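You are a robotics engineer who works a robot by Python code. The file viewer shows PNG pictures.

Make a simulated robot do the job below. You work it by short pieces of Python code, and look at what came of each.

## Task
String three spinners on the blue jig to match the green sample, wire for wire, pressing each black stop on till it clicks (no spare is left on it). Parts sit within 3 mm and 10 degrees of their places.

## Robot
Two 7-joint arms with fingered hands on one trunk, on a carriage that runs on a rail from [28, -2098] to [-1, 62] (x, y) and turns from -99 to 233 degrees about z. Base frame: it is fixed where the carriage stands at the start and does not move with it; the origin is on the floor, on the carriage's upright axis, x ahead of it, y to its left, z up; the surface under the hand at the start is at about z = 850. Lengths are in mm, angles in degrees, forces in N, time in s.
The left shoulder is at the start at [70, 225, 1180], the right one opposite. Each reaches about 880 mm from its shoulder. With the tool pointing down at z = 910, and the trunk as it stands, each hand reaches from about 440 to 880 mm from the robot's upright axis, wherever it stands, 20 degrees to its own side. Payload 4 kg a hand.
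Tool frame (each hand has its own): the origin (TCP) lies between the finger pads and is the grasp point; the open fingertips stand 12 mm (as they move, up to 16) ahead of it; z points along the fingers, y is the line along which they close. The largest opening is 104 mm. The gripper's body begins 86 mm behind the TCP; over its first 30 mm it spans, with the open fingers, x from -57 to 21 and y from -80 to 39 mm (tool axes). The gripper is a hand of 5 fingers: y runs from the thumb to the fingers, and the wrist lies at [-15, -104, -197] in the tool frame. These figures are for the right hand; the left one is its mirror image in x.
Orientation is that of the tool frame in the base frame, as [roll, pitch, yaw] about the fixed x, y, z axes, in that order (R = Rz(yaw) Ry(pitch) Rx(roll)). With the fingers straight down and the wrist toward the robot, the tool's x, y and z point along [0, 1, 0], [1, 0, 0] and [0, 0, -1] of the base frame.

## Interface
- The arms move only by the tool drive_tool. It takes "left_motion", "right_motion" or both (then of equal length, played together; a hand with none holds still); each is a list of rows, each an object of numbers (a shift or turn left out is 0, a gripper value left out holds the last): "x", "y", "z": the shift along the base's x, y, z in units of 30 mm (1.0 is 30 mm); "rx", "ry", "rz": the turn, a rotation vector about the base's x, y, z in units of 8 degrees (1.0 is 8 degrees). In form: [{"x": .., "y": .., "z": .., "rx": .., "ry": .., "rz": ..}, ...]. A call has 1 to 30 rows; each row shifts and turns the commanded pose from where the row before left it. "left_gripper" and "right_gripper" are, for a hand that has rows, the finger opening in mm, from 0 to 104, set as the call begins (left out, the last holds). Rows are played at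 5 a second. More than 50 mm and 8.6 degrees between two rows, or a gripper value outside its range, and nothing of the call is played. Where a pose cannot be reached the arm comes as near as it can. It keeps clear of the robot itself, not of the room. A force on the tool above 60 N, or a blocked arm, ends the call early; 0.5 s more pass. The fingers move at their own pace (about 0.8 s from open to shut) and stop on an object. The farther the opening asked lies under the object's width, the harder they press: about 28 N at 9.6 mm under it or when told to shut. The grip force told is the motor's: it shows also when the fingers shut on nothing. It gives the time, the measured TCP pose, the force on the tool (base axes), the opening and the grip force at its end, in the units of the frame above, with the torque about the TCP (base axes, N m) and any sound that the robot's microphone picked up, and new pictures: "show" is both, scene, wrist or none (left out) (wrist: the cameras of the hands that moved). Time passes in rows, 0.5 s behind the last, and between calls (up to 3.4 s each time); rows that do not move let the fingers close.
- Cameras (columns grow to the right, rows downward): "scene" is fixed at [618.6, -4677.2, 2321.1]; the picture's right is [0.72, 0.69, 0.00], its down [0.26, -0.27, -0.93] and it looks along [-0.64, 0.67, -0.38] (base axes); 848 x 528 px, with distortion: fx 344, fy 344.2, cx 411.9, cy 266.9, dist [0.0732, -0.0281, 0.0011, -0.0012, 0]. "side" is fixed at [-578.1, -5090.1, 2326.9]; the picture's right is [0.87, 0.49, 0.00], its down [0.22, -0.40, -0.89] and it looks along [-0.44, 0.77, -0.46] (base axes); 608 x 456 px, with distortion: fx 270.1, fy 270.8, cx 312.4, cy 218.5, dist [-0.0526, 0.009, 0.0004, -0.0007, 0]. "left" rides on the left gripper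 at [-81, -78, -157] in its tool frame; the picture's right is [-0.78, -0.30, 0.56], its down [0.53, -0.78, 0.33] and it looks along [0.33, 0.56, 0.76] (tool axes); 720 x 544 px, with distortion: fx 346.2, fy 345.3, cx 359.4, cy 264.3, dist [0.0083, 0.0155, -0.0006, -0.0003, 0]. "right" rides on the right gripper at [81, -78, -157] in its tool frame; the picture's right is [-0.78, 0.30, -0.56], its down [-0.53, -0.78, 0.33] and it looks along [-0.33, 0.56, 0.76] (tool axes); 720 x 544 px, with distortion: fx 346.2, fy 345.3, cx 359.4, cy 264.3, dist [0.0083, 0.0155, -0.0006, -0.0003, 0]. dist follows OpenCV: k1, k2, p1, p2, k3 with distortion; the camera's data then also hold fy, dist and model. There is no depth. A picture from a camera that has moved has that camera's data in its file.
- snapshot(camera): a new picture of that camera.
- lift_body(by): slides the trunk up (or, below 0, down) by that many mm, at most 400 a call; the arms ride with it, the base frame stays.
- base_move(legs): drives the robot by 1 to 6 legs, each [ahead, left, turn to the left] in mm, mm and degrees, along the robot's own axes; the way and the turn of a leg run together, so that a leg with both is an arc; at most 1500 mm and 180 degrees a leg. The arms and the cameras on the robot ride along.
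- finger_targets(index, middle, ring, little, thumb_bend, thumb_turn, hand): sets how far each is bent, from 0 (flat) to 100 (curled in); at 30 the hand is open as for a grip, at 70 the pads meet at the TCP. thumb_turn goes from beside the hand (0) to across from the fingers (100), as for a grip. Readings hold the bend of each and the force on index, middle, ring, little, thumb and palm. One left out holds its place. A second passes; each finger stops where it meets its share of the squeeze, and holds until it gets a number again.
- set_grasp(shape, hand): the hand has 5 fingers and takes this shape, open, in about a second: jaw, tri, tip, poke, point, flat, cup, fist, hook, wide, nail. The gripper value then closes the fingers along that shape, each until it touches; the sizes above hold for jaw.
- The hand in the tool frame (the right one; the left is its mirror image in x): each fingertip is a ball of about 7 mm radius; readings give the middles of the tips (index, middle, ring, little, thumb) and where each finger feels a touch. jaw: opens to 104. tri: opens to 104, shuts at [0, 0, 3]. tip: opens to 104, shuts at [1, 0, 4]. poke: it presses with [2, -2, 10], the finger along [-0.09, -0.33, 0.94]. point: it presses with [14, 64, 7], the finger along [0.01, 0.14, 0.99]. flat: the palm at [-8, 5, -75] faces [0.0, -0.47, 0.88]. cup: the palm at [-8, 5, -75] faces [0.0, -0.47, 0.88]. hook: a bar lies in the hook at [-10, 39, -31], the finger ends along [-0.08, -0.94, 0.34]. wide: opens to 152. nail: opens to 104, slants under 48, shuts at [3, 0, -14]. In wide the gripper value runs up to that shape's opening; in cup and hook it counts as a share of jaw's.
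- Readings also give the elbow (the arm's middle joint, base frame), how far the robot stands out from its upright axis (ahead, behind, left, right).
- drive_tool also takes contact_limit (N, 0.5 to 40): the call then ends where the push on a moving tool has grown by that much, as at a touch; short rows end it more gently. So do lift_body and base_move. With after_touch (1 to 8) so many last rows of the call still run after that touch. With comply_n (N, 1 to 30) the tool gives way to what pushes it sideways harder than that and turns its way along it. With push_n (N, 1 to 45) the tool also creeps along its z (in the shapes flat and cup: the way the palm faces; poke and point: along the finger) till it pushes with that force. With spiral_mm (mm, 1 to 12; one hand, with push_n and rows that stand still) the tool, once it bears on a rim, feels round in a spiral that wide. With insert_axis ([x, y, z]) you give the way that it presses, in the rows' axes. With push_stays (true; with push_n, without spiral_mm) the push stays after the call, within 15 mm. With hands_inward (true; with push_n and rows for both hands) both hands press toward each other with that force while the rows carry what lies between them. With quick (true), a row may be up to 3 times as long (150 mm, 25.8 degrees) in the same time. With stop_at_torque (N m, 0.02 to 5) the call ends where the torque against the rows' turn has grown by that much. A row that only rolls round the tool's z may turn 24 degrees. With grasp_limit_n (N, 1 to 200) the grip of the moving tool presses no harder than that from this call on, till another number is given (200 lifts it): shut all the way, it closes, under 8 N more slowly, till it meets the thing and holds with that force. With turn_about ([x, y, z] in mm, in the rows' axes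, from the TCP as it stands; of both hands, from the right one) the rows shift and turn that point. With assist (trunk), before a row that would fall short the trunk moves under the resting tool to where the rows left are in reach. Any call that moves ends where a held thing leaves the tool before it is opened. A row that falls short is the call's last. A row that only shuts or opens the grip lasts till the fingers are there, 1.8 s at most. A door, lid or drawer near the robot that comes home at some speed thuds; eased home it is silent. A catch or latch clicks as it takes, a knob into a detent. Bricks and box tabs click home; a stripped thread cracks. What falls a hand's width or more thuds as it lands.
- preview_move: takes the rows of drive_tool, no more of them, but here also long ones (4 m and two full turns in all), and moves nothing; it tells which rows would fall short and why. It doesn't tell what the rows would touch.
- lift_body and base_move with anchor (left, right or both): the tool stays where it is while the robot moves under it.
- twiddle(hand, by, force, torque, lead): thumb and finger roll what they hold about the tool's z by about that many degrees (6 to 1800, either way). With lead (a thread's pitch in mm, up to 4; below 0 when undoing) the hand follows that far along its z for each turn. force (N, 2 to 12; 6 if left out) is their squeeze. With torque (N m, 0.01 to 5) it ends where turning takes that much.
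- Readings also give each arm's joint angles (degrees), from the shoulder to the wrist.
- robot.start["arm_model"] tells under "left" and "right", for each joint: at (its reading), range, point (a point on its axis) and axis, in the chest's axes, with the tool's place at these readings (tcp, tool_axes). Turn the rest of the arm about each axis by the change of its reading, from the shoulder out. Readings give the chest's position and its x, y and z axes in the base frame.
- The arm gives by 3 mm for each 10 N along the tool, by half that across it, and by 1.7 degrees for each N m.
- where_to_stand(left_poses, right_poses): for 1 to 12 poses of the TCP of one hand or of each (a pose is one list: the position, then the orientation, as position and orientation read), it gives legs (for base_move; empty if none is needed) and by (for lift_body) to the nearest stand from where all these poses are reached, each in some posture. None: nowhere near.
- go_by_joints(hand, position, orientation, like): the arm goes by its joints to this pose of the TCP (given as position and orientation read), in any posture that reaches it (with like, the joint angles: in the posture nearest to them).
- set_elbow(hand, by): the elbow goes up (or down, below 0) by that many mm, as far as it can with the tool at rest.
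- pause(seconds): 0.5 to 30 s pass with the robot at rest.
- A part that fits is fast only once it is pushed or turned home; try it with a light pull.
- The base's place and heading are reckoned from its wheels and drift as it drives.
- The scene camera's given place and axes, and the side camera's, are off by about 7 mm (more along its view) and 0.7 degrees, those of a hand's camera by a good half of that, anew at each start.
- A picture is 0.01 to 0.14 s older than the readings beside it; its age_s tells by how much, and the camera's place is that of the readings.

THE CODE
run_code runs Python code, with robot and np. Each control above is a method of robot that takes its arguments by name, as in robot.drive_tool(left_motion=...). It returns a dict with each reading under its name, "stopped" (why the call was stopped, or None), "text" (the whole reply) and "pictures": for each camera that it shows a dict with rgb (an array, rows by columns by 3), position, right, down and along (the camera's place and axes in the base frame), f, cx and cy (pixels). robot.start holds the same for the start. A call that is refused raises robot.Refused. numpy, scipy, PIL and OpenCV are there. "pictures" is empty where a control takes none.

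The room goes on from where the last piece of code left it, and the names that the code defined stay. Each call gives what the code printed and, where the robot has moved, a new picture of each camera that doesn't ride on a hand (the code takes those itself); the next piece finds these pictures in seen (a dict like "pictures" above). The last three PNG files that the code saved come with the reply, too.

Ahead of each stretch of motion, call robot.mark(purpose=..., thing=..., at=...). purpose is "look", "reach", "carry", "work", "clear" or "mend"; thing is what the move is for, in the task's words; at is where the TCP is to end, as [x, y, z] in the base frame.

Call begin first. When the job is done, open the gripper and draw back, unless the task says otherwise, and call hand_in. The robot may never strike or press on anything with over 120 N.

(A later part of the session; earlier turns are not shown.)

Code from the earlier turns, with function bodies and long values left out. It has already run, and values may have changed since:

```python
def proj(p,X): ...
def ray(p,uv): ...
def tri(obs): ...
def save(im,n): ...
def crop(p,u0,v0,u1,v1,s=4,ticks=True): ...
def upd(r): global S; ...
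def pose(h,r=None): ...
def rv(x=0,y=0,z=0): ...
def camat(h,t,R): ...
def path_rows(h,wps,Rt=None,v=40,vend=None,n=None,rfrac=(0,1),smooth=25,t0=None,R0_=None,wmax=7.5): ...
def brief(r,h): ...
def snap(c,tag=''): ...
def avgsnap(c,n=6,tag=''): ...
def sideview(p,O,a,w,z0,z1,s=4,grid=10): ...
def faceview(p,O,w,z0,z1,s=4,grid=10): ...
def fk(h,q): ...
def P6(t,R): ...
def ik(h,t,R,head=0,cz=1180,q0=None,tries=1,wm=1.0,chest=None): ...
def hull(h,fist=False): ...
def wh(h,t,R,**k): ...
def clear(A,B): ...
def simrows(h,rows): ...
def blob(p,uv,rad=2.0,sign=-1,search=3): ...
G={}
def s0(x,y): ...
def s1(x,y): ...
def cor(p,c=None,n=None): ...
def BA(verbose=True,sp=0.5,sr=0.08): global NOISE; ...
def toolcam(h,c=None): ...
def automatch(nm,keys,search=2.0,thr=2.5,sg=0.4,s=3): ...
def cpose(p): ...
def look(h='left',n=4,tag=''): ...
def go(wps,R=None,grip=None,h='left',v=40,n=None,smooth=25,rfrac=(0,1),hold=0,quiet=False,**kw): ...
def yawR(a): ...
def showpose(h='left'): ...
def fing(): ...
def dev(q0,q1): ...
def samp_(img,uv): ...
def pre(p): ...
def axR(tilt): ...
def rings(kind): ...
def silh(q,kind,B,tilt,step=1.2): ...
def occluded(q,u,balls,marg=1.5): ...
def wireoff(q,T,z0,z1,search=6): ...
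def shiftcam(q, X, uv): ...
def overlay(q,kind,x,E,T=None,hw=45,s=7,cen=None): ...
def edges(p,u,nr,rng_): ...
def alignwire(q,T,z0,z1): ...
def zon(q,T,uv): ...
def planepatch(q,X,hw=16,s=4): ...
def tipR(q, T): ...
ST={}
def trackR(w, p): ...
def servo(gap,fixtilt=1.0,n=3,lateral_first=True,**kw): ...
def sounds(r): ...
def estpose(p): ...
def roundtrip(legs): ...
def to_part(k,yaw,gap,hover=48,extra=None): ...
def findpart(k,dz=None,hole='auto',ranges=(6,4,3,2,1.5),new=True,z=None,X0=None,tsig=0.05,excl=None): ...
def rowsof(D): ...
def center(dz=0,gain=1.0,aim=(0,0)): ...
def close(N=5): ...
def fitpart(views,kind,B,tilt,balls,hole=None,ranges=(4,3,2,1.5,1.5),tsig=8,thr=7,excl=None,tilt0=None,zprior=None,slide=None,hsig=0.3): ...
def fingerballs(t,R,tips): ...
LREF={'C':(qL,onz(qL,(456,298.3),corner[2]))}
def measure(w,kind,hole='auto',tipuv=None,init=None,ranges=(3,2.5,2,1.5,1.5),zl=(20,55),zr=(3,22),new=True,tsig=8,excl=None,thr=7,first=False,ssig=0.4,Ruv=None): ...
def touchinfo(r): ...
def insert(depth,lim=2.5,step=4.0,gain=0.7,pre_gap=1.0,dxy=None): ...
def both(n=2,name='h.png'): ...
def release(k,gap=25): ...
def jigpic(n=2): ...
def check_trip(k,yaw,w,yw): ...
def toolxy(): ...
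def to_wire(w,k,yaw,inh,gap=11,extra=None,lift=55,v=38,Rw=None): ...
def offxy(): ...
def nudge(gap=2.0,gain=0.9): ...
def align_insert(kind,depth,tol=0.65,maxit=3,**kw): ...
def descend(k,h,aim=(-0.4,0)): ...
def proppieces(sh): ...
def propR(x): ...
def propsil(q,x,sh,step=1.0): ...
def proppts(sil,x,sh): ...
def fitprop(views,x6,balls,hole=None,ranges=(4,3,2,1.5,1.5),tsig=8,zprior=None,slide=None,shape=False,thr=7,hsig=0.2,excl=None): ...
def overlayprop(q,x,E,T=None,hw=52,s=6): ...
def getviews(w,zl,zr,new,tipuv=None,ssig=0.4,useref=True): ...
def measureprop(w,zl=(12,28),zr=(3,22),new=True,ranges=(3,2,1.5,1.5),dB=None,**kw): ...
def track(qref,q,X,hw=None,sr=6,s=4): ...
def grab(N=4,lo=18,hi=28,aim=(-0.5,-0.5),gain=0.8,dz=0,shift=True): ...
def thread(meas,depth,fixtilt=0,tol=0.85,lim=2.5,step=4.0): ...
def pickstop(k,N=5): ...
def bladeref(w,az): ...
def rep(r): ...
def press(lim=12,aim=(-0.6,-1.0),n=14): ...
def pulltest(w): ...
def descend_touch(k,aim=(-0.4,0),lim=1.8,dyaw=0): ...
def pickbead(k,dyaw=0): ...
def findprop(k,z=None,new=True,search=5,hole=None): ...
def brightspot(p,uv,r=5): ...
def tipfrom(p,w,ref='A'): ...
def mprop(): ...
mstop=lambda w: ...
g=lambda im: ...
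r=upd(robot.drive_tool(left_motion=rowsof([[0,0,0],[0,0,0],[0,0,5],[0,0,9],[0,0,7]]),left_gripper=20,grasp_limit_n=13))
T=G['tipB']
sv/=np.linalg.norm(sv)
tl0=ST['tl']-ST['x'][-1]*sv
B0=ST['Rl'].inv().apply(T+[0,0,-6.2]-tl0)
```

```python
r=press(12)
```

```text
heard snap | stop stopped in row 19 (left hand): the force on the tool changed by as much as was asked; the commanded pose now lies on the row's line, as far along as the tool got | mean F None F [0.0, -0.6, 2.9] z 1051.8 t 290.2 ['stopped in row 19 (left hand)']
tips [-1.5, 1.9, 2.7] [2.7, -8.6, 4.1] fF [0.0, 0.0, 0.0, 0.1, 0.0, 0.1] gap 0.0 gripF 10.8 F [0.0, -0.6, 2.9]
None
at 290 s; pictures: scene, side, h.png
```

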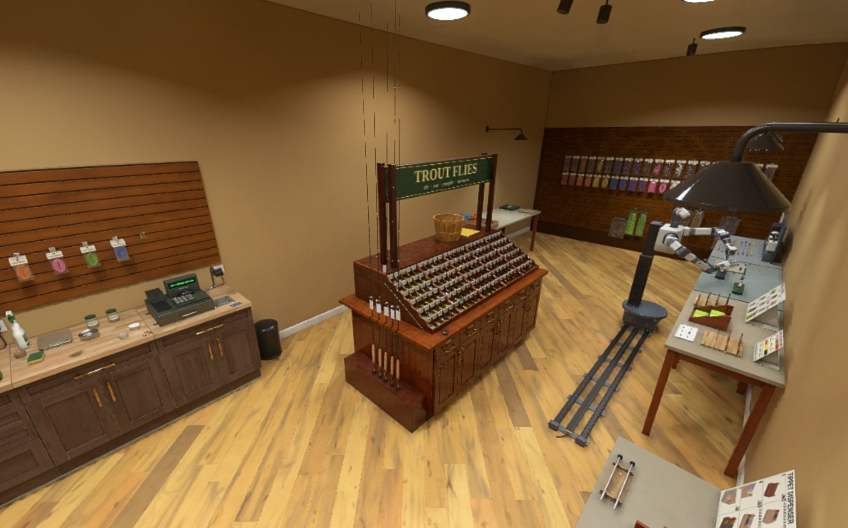

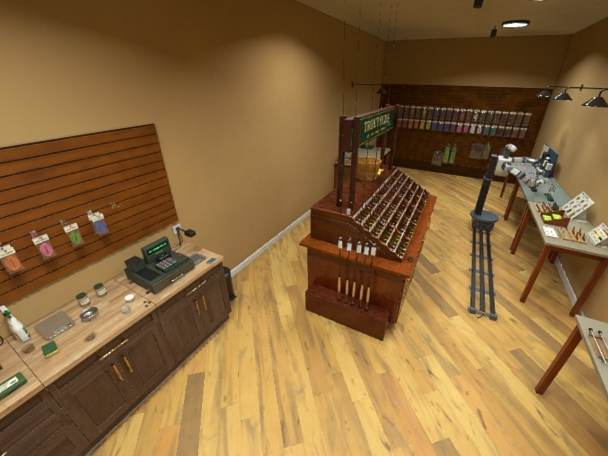

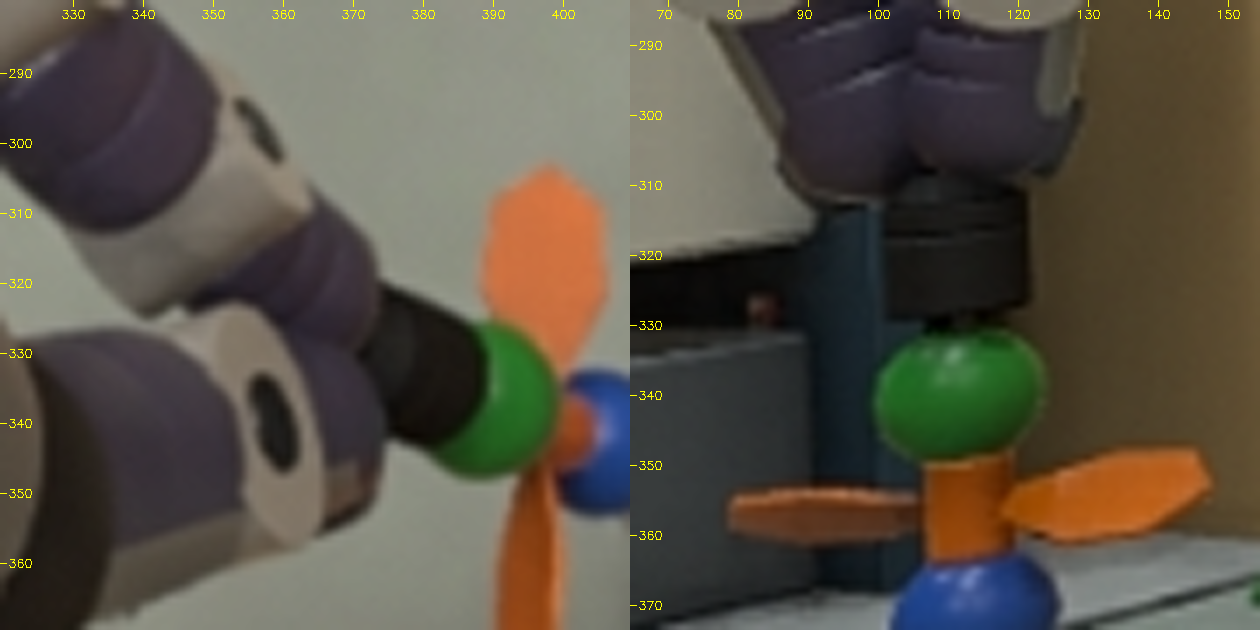

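```python
pulltest('B')
```

```text
heard None | stop None | mean F None F [0.1, -0.3, 0.4] z 1037.1 t 292.7 []
tips [-0.2, 16.9, 3.9] [-0.1, -17.8, 2.7] fF [0.1, 0.1, 0.0, 0.0, 0.1, 0.1] gap 19.5 gripF 0.0 F [0.1, -0.3, 0.4]
heard None | stop None | mean F [0.15, -0.03, 0.14] F [0.4, 0.0, 0.1] z 1036.5 t 294.9 []
tips [-0.3, 9.1, 4.0] [0.7, -12.1, 1.4] fF [6.4, 0.0, 0.0, 0.1, 6.3, 0.1] gap 9.0 gripF 7.1 F [0.4, 0.0, 0.1]
heard pop | stop stopped in row 5 (left hand): the force on the tool changed by as much as was asked; the commanded pose now lies on the row's line, as far along as the tool got | mean F [-0.32, 0.11, -2.36] F [0.2, 0.6, -0.1] z 1038.7 t 296.4 ['stopped in row 5 (left hand)']
tips [-0.3, 9.1, 4.0] [0.7, -12.1, 1.4] fF [6.3, 0.0, 0.0, 0.1, 6.5, 0.0] gap 9.1 gripF 7.5 F [0.2, 0.6, -0.1]
at 296 s; pictures: scene, side, h.png
```

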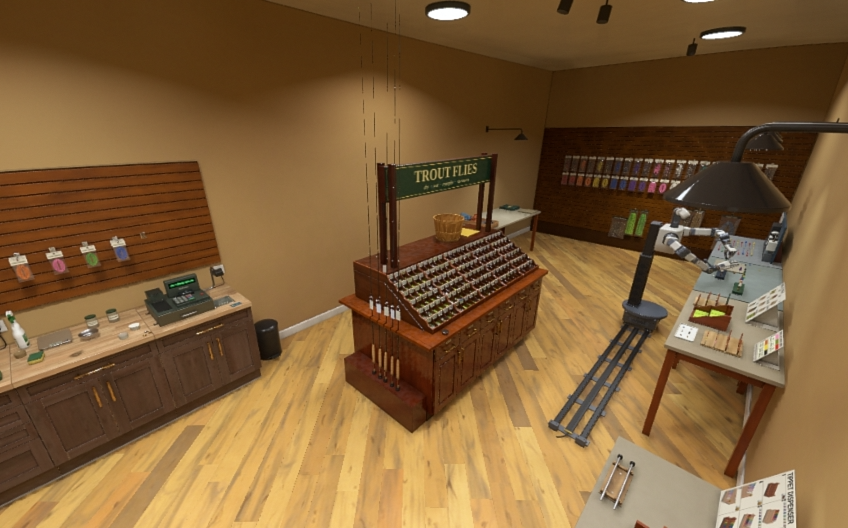

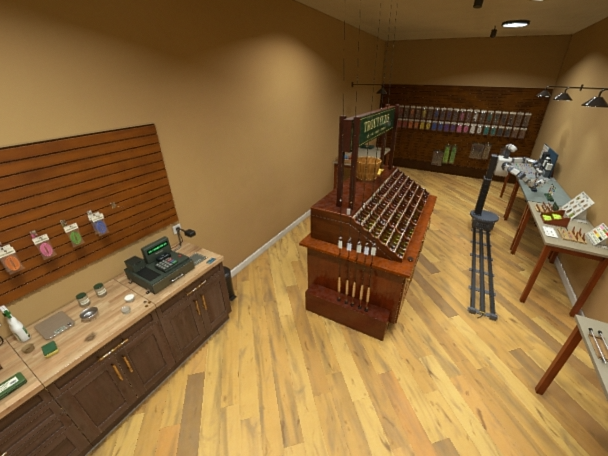

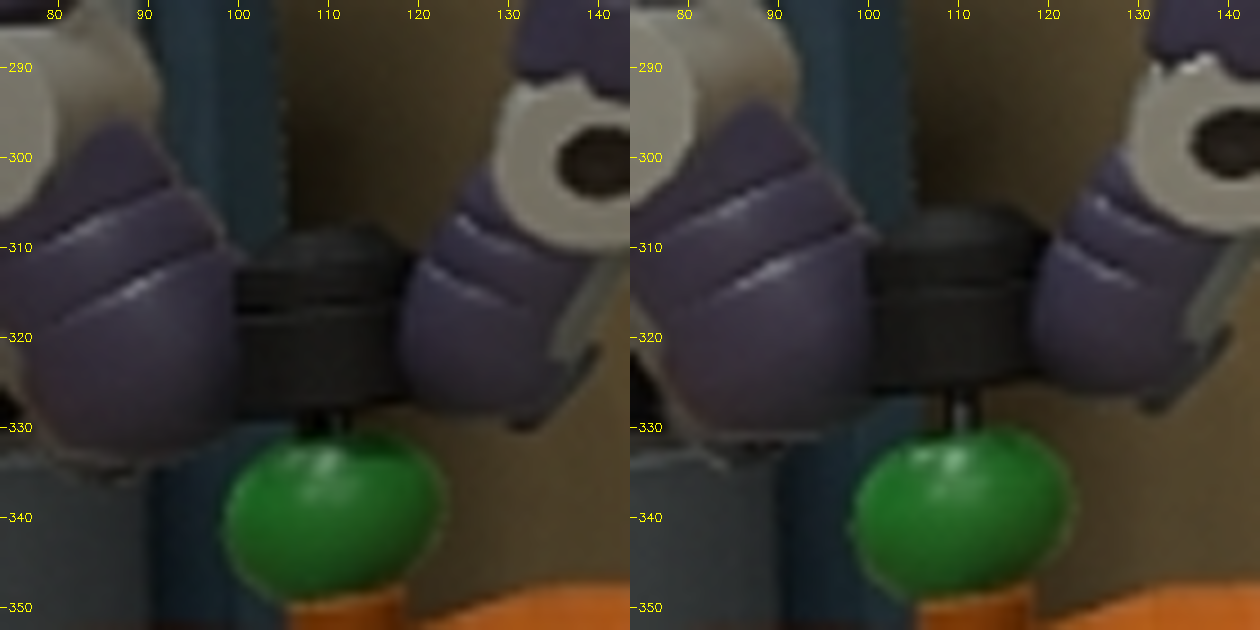

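```python
robot.mark(purpose='mend',thing='black stop',at=[540.,-1.,1047.])
r=upd(robot.drive_tool(left_motion=rowsof([[0,0,2],[0,0,3.5],[0,0,3]]),contact_limit=4)); rep(r)
x=measure('B','stop',hole=None,zl=None,zr=(2,7),ssig=.3,init=(np.array([0,-1.3,8.0]),np.array([0,0,-1.])),ranges=(3,2,1.5))
save(g(np.hstack([crop(ST['pL'],335,295,395,355,10),crop(ST['pR'],80,280,140,340,10)])),'h.png')
```

```text
heard None | stop None | mean F None F [-0.1, 0.2, 0.3] z 1046.9 t 297.5 []
tips [-0.3, 9.1, 4.0] [0.7, -12.1, 1.4] fF [6.5, 0.0, 0.0, 0.1, 6.5, 0.0] gap 9.1 gripF 7.1 F [-0.1, 0.2, 0.3]
off [ 0.08 -0.07  2.97] tilt [-4.2 -0.3] sd [0.38 0.15 0.1  1.89 1.17] dil,slide [0.02 0.16 0.5 ] inhand [-2.1 -0.9  7.2] | Rshift [-0.02  0.08] 0.09 L 0.98 0 hole res None
at 298 s; pictures: scene, side, m.png, h.png
```

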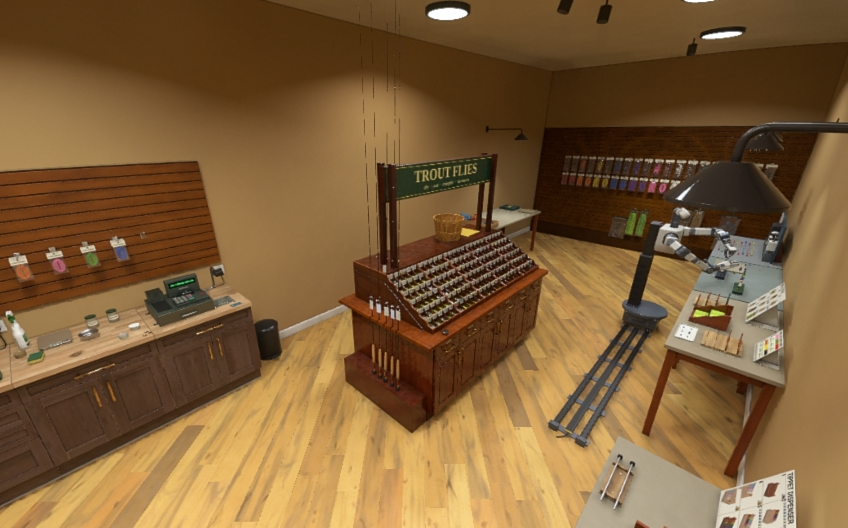

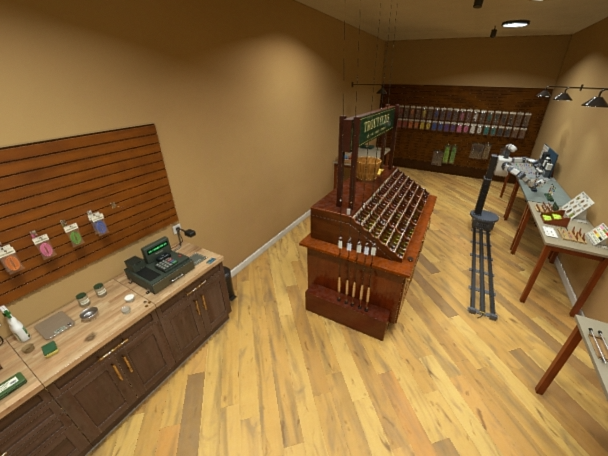

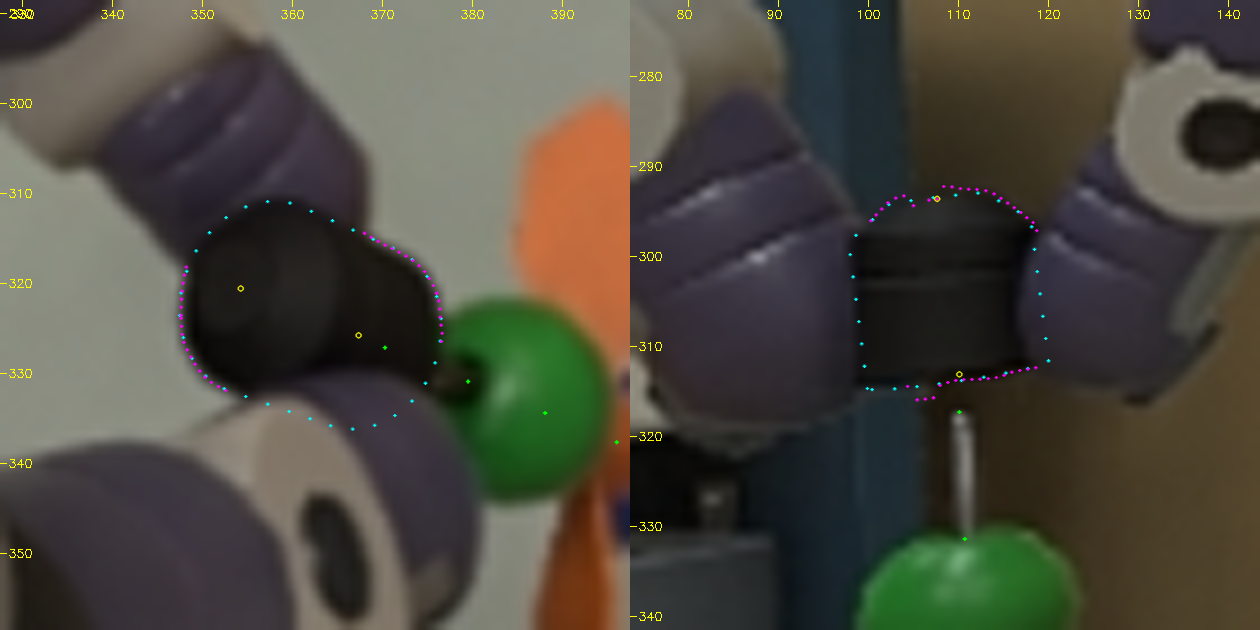

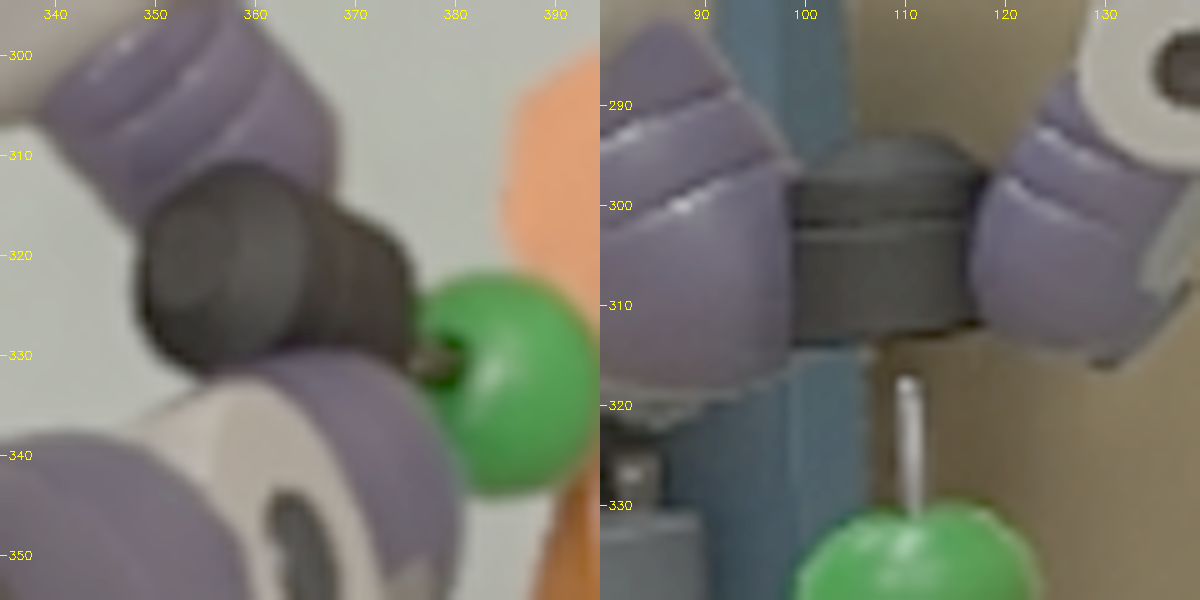

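```python
r=insert(6.3,dxy=(0,0.05),lim=2.5,step=1.3)
x=measure('B','stop',hole=None,zl=None,zr=None,ssig=.2,init=ST['inhand'],ranges=(1.5,1.2))
if x[2]-G['tipB'][2]<-4.5:
    robot.mark(purpose='work',thing='black stop',at=[540.,-1.,1052.])
    r=upd(robot.drive_tool(left_motion=rowsof([[0,0,0],[0,0,0],[0,0,6],[0,0,10],[0,0,7]]),left_gripper=20,grasp_limit_n=16)); rep(r)
    def stoponwire(w,depth=6.3):
        T=G['tip'+w]; ST['pL']=look(tag='m'+w); ST['pR']=look('right',tag='m'+w); p=ST['pL']; pre(p)
        q=cor(p); t_,R_=estpose(p); q['position']=t_+R_.apply(toolcam('left')['position']); qL,sc=track(LREF[w][0],q,LREF[w][1])
        tl=qL['position']-R_.apply(toolcam('left')['position']); B0=R_.inv().apply(T+[0,0,-depth]-tl)
        return measure(w,'stop',hole=None,zl=None,zr=None,ssig=.2,init=(B0,R_.inv().apply([0,0,1.])),ranges=(1.5,1.2),new=False)
    x=stoponwire('B')
```

```text
left t 299.0 stop None pos [541.8, 1.2, 1037.2] ori [178.5, 0.3, 54.9] F [-0.2, 0.3, 0.5] gap 9.2 gripF 6.7
([], None)
tips [-0.3, 9.1, 4.0] [0.7, -12.1, 1.4] fF [6.5, 0.1, 0.0, 0.1, 6.5, 0.0] gap 9.2 gripF 6.7 F [-0.2, 0.3, 0.5]
off [ 0.05  0.34 -6.36] tilt [-1.3  0.4] sd [0.33 0.13 0.09 1.82 1.09] dil,slide [0.04 0.13 0.26] inhand [-2.  -0.8  7.8] | Rshift [-0.03  0.06] 0 L 0.95 0 hole res None
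heard None | stop None | mean F None F [0.4, -0.3, 0.6] z 1061.2 t 301.0 []
tips [0.9, 17.1, 3.1] [-0.4, -16.4, 2.5] fF [0.1, 0.0, 0.0, 0.1, 0.1, 0.0] gap 20.7 gripF 0.1 F [0.4, -0.3, 0.6]
off [-0.02  0.39 -6.25] tilt [ 0.7 -0.7] sd [0.16 0.08 0.08 1.12 0.65] dil,slide [0.03 0.31 0.1 ] inhand [-2.3 -0.1 30.8] | Rshift [0.03 0.16] 0 L 0.98 0 hole res None
at 301 s; pictures: scene, side, h.png, m.png
```

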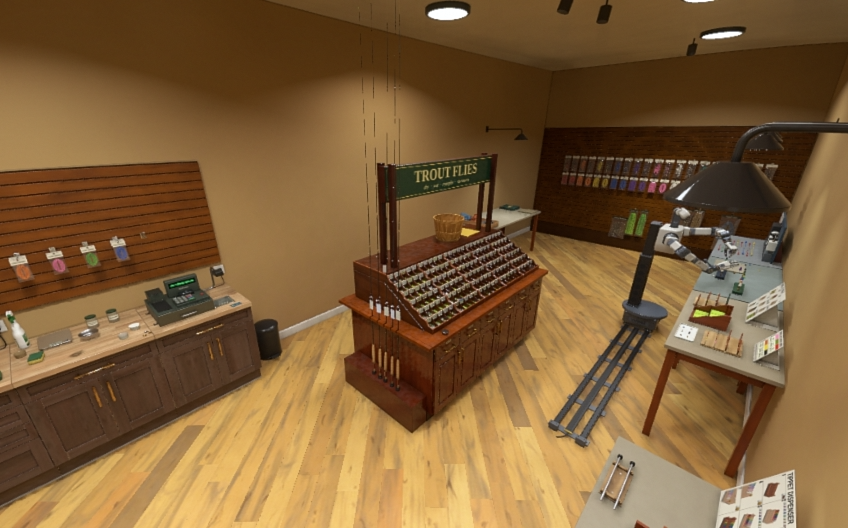

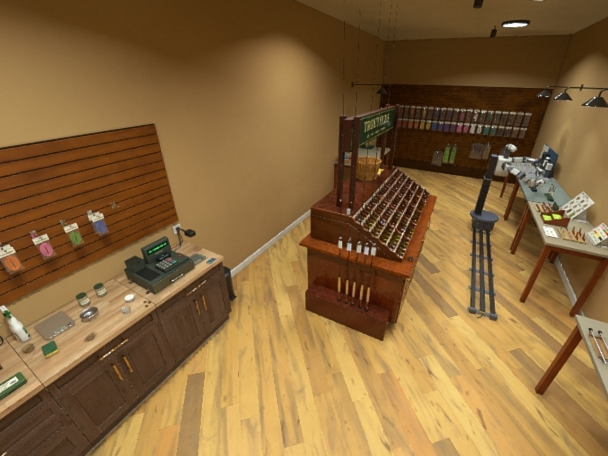

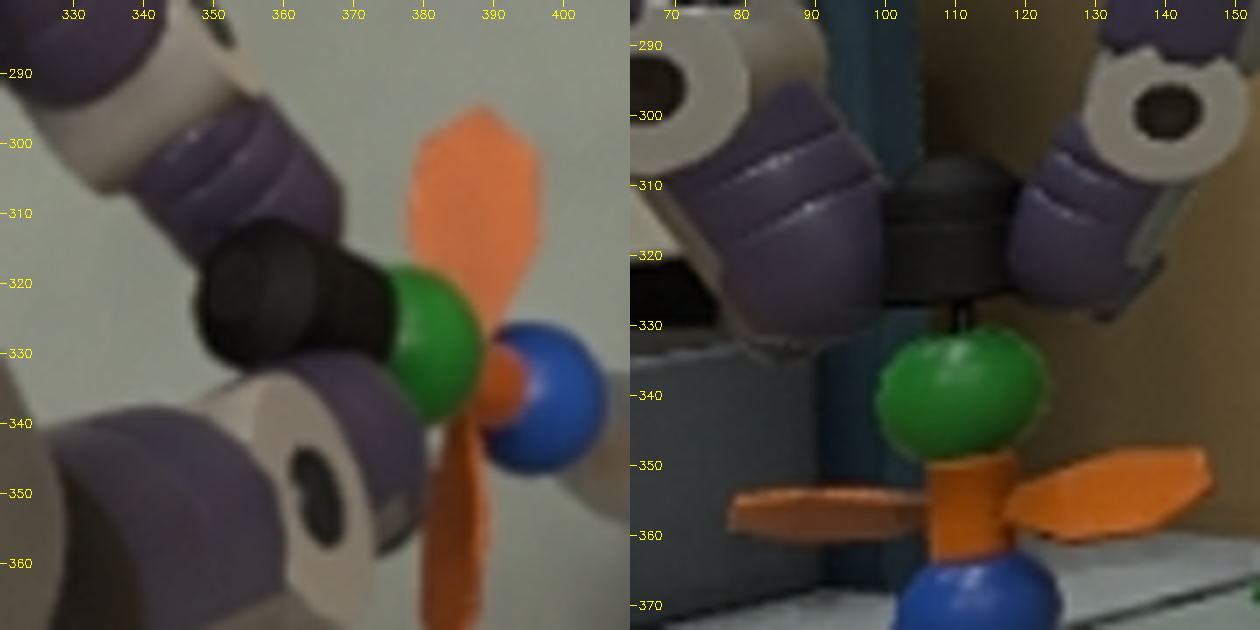

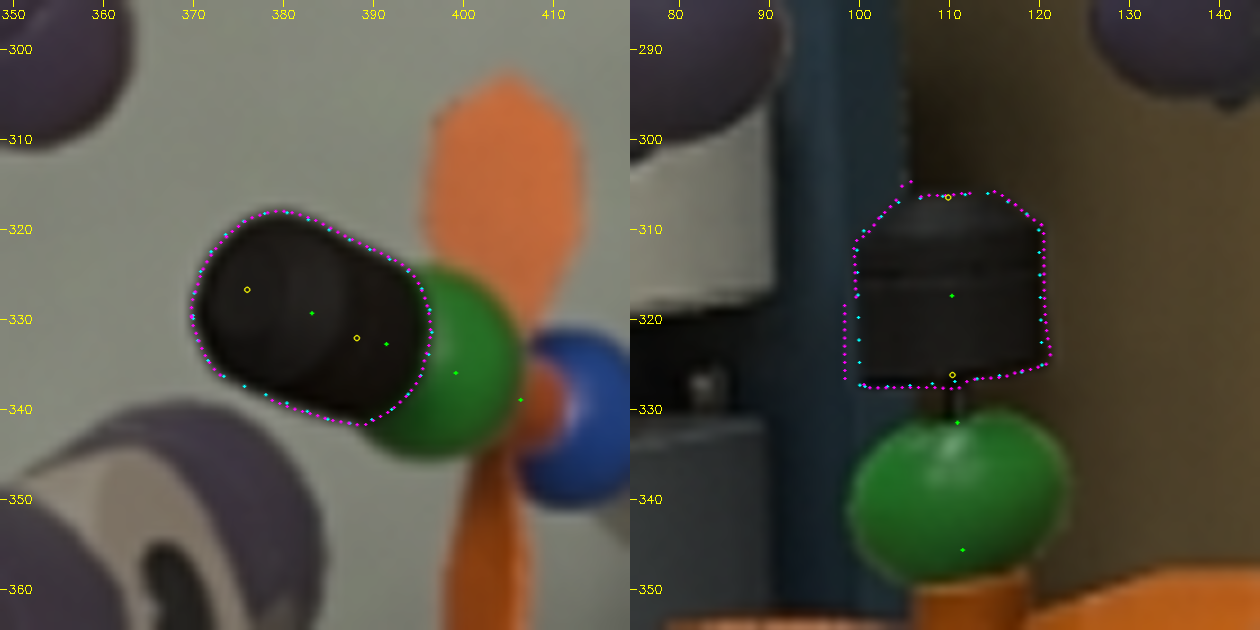

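```python
r=press(17,aim=(-0.2,-1.8),n=20)
```

```text
heard snap | stop stopped in row 25 (left hand): the force on the tool changed by as much as was asked; the commanded pose now lies on the row's line, as far along as the tool got | mean F None F [-0.5, 0.0, 4.5] z 1052.3 t 306.6 ['stopped in row 25 (left hand)']
tips [-2.4, 2.5, 4.1] [2.4, -5.0, 2.2] fF [0.0, 0.0, 0.0, 0.1, 0.0, 0.1] gap 0.2 gripF 9.8 F [-0.5, 0.0, 4.5]
None
at 307 s; pictures: scene, side, h.png
```

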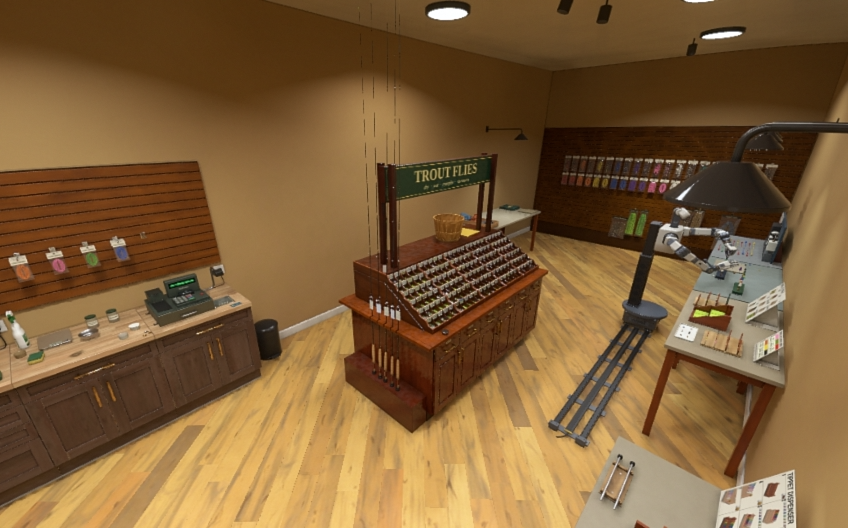

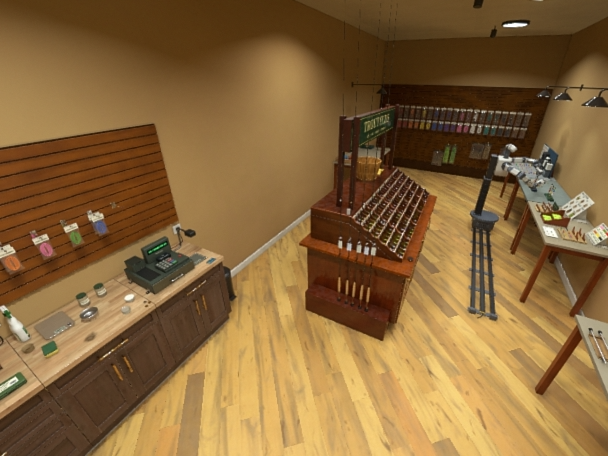

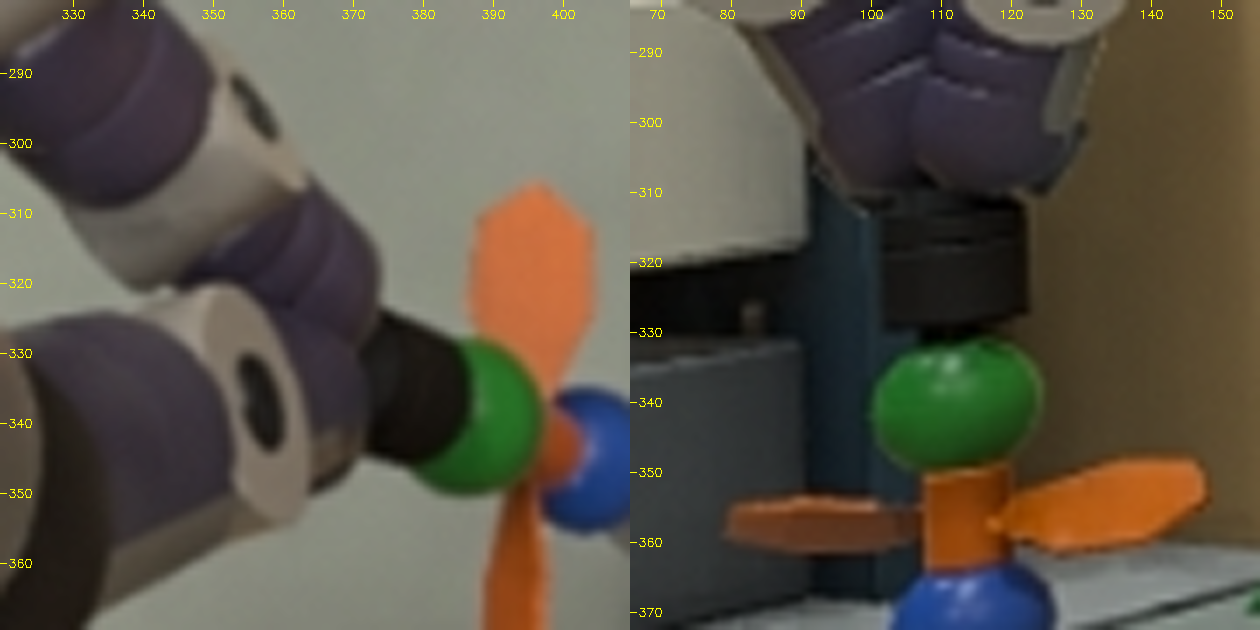

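```python
def pulltest2(w,Fmax=5.0):
    robot.mark(purpose='work',thing='black stop',at=[float(v) for v in (G['tip'+w]+[2,2,4]).round()])
    r=upd(robot.drive_tool(left_motion=rowsof([[0,0,1],[0,0,0.5],[0,0,-3],[0,0,-5],[0,0,-4],[0,0,-2]]),left_gripper=21,contact_limit=4)); rep(r)
    if r['stopped']: return
    x=stoponwire(w,7.7); B=ST['inhand'][0]; d=0.8*ST['Rl'].apply([B[0]+0.4,B[1]+0.8,0]); d[2]=0
    r=upd(robot.drive_tool(left_motion=rowsof([d]+[[0,0,0]]*4),left_gripper=0,grasp_limit_n=7)); rep(r); p0=look('right',2); F0=r['left_mean force'][2]
    dz=2.0
    for i in range(5):
        r=upd(robot.drive_tool(left_motion=rowsof([[0,0,dz/2]]*2+[[0,0,0]]*3))); rep(r); F=F0-r['left_mean force'][2]; print('pull',round(F,2))
        if r.get('heard') or F>Fmax: break
        dz=0.9
    p1=look('right',2); uv=proj(cor(p1),G['tip'+w])[0].astype(int); u0=max(0,uv[0]-35)
    save(g(np.hstack([crop(pp,u0,uv[1]-35,u0+70,uv[1]+35,9) for pp in(p0,p1)])),'h.png')
pulltest2('B')
```

```text
heard None | stop None | mean F None F [0.3, 0.0, -0.3] z 1036.0 t 308.7 []
tips [-0.5, 17.0, 4.4] [-0.5, -17.7, 2.7] fF [0.0, 0.0, 0.0, 0.1, 0.0, 0.0] gap 21.4 gripF 0.1 F [0.3, 0.0, -0.3]
off [ 0.28  0.04 -7.58] tilt [-0.9  0.5] sd [0.14 0.09 0.08 0.99 0.68] dil,slide [0.01 0.21 0.2 ] inhand [-1.3 -2.9  6.8] | Rshift [-0.03  0.09] 0 L 0.95 0 hole res None
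heard None | stop None | mean F [-0.77, 0.37, 0.14] F [-1.4, -0.1, -0.2] z 1037.1 t 310.2 []
tips [-2.0, 10.1, 3.6] [0.2, -10.6, 3.2] fF [6.8, 0.1, 0.0, 0.0, 8.0, 0.1] gap 5.0 gripF 6.9 F [-1.4, -0.1, -0.2]
heard None | stop None | mean F [-1.76, 1.43, -3.2] F [-1.8, 2.5, -3.4] z 1038.3 t 311.4 []
tips [-2.0, 9.3, 4.3] [0.2, -10.6, 3.2] fF [5.4, 0.0, 0.0, 0.0, 7.9, 0.0] gap 5.3 gripF 6.7 F [-1.8, 2.5, -3.4]
pull 3.34
heard pop | stop None | mean F [-0.78, 0.78, -0.33] F [0.3, 0.4, 0.7] z 1041.1 t 312.5 []
tips [-1.1, 10.3, 5.0] [0.2, -10.6, 3.2] fF [6.8, 0.0, 0.0, 0.0, 7.5, 0.1] gap 5.1 gripF 7.0 F [0.3, 0.4, 0.7]
pull 0.47
at 313 s; pictures: scene, side, m.png, h.png
```

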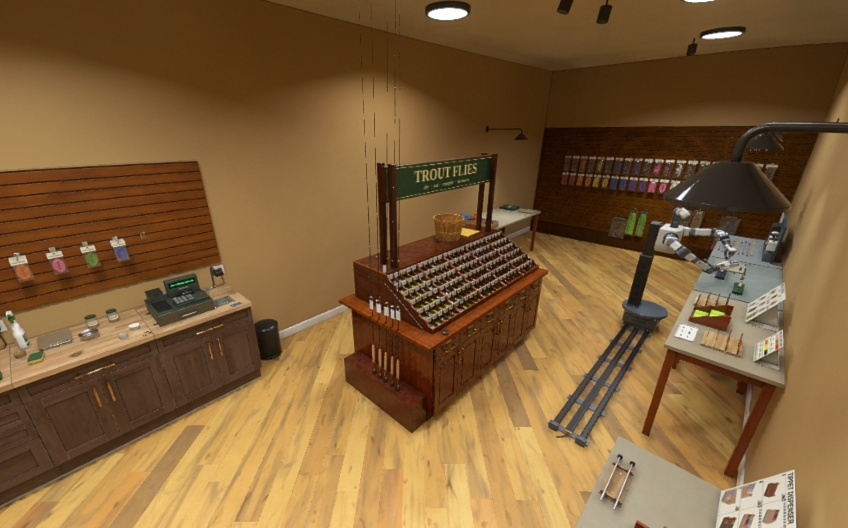

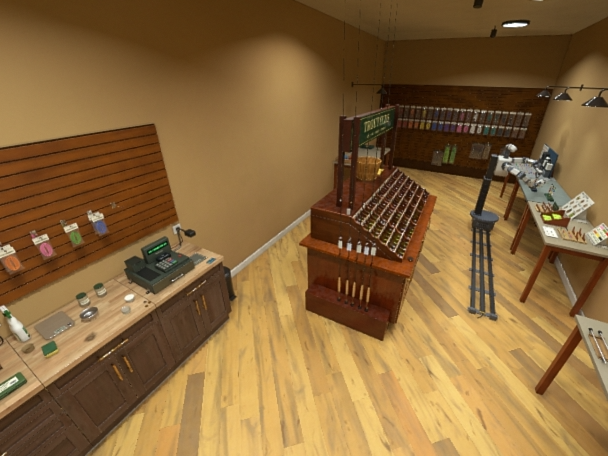

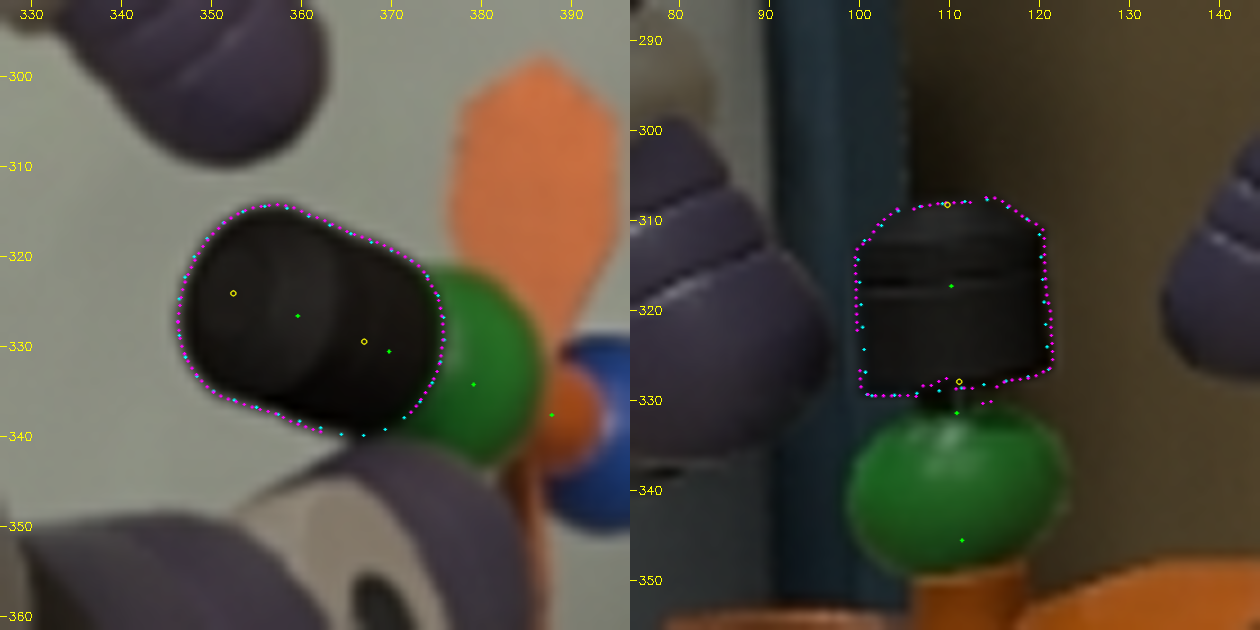

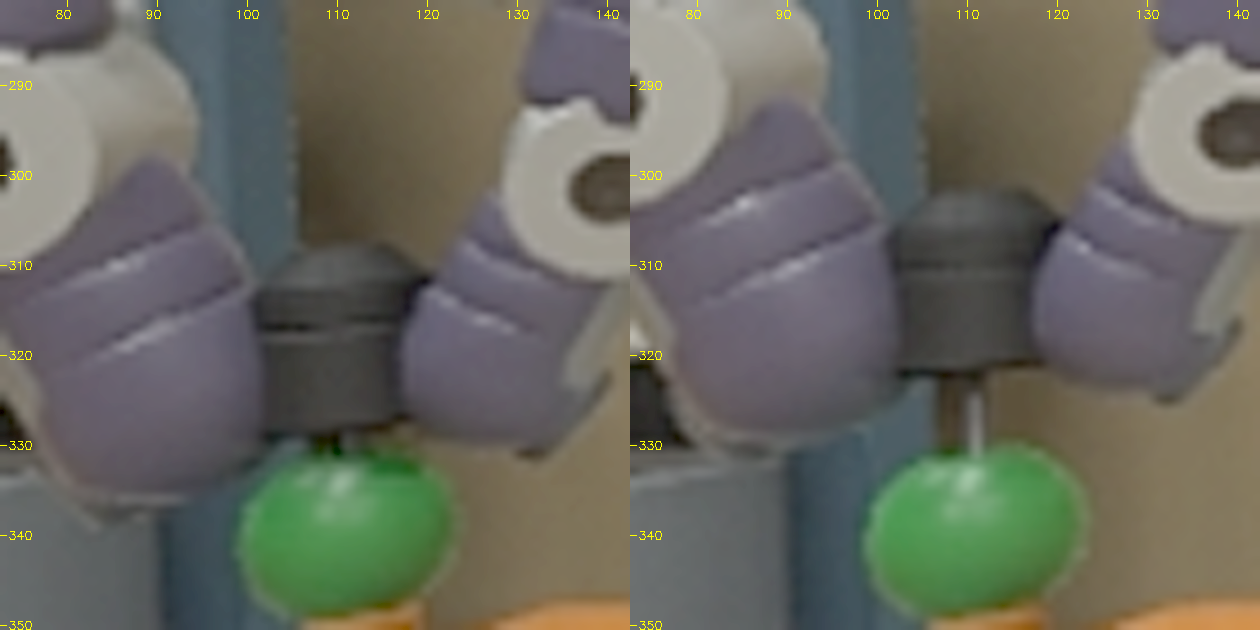

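```python
robot.mark(purpose='mend',thing='black stop',at=[540.,-1.,1047.])
r=upd(robot.drive_tool(left_motion=rowsof([[0,0,3],[0,0,8],[0,0,9],[0,0,3],[0,0,-7],[0,0,-7],[0,0,-2.5]]))); rep(r)
x=measure('B','stop',hole=None,zl=None,zr=(2,7),ssig=.3,init=(np.array([-1,-0.3,7.4]),np.array([0,0,-1.])),ranges=(3,2,1.5))
save(g(np.hstack([crop(ST['pL'],335,295,395,355,10),crop(ST['pR'],80,280,140,340,10)])),'h.png')
```

```text
heard None | stop None | mean F None F [0.4, 0.6, 1.1] z 1047.0 t 314.4 []
tips [-1.1, 10.3, 5.0] [-0.2, -9.8, 2.2] fF [7.1, 0.0, 0.0, 0.1, 7.1, 0.1] gap 5.6 gripF 6.9 F [0.4, 0.6, 1.1]
off [ 1.11 -0.47  2.56] tilt [-1.8  1. ] sd [0.42 0.15 0.11 2.2  1.31] dil,slide [-0.    0.12  0.2 ] inhand [-0.2  0.7  7.8] | Rshift [-0.02  0.08] 0.06 L 0.97 0 hole res None
at 314 s; pictures: scene, side, m.png, h.png
```

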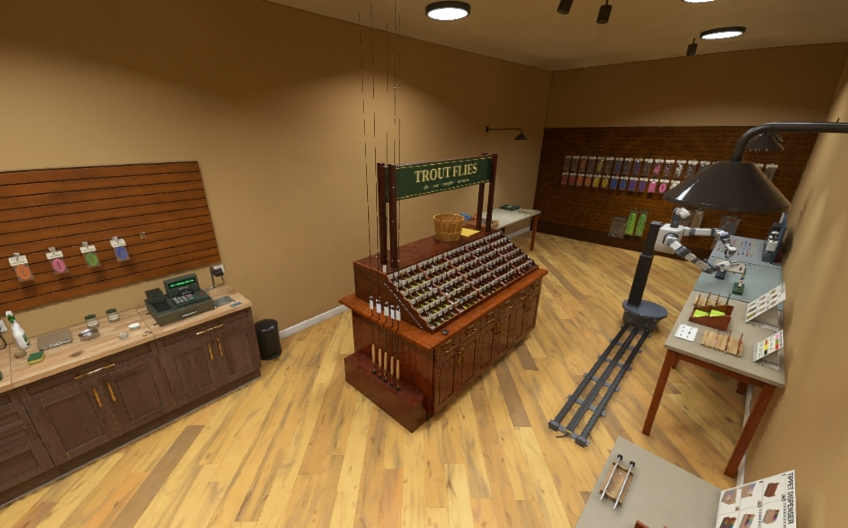

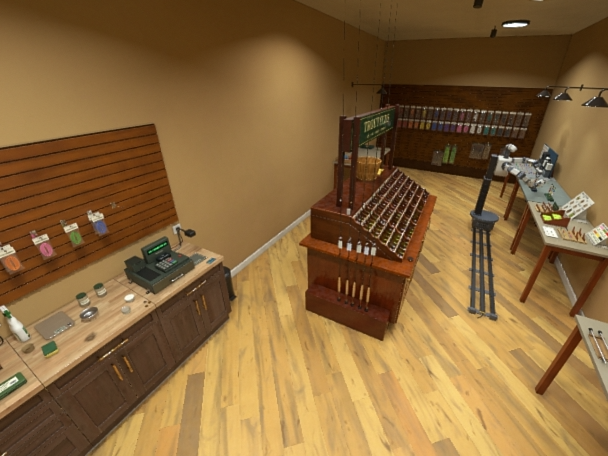

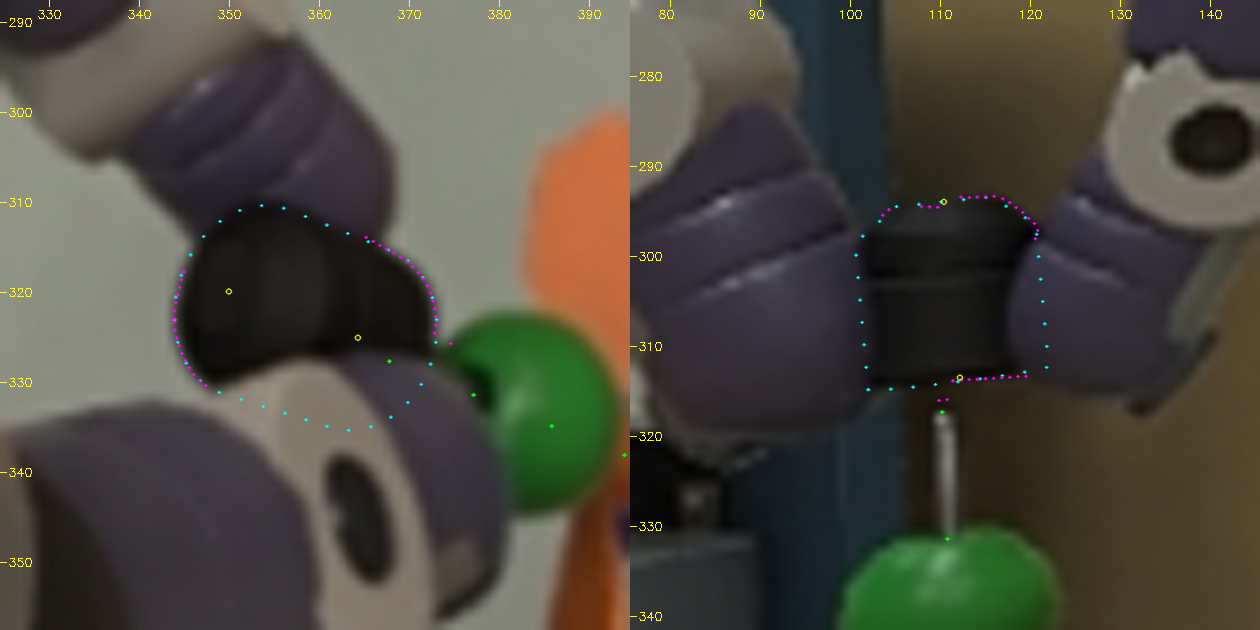

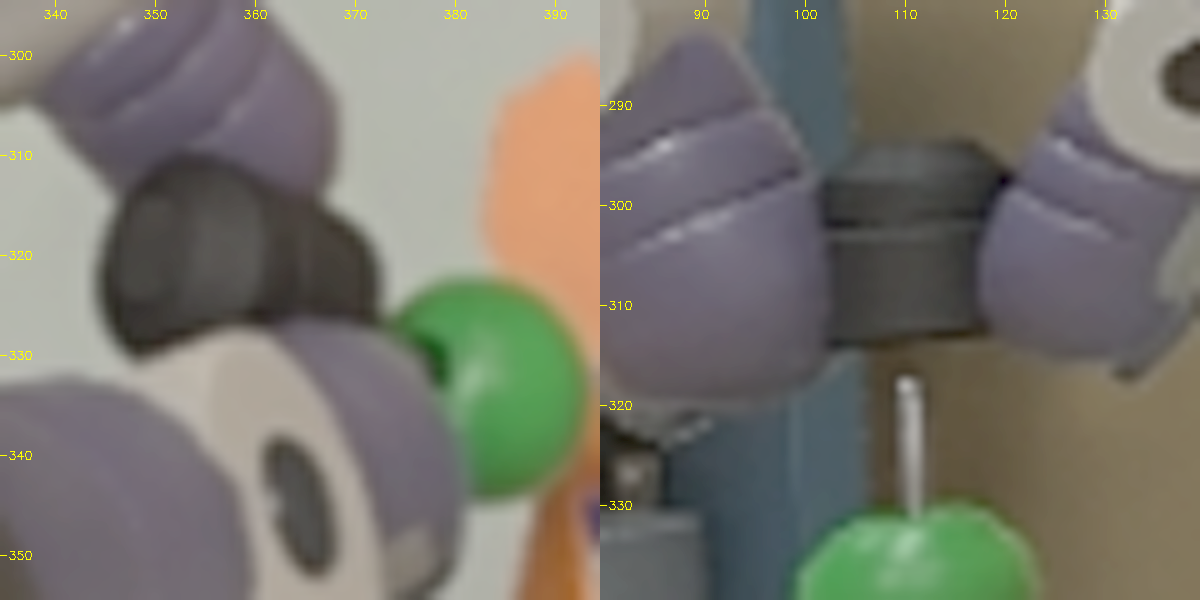

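```python
upd(robot.drive_tool(left_motion=rowsof([[-0.85,0.35,-0.6]])))
x=measure('B','stop',hole=None,zl=None,zr=(2,7),ssig=.3,ranges=(2,1.5)); o=offxy()
if np.linalg.norm(o[:2])<0.85:
    r=insert(6.3,dxy=-0.5*o[:2],lim=2.5,step=1.3)
    x=measure('B','stop',hole=None,zl=None,zr=None,ssig=.2,init=ST['inhand'],ranges=(1.5,1.2))
    if x[2]-G['tipB'][2]<-4.5:
        robot.mark(purpose='work',thing='black stop',at=[540.,-1.,1052.])
        r=upd(robot.drive_tool(left_motion=rowsof([[0,0,0],[0,0,0],[0,0,6],[0,0,10],[0,0,7]]),left_gripper=20,grasp_limit_n=16)); rep(r)
        x=stoponwire('B')
```

```text
off [ 0.31 -0.63  1.45] tilt [-5.   0.6] sd [0.49 0.16 0.15 2.41 1.31] dil,slide [0.04 0.23 0.35] inhand [-0.3  0.7  7.2] | Rshift [-0.1   0.04] -0.01 L 0.97 0 hole res None
left t 316.5 stop None pos [539.2, -0.5, 1037.8] ori [178.4, 0.1, 55.1] F [0.2, 0.1, 0.1] gap 5.6 gripF 6.9
([], None)
tips [-1.1, 10.3, 5.0] [-0.2, -9.8, 2.2] fF [6.7, 0.1, 0.1, 0.0, 6.7, 0.0] gap 5.6 gripF 6.9 F [0.2, 0.1, 0.1]
off [-0.01 -0.39 -6.19] tilt [0.5 0.3] sd [0.33 0.14 0.1  2.25 1.14] dil,slide [-0.07  0.07  0.09] inhand [-0.2  0.6  7.8] | Rshift [0.1  0.08] 0 L 0.94 0 hole res None
heard None | stop None | mean F None F [0.4, 0.6, -1.4] z 1060.4 t 318.6 []
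tips [0.3, 17.0, 4.4] [0.4, -19.3, 3.0] fF [0.0, 0.0, 0.1, 0.1, 0.1, 0.0] gap 18.6 gripF 0.0 F [0.4, 0.6, -1.4]
off [ 0.17 -0.28 -6.22] tilt [1.2 0.3] sd [0.12 0.08 0.08 0.95 0.67] dil,slide [-0.02  0.24  0.31] inhand [ 0.5  0.8 30.2] | Rshift [-0.01 -0.24] 0 L 0.96 0 hole res None
at 319 s; pictures: scene, side, h.png, m.png
```

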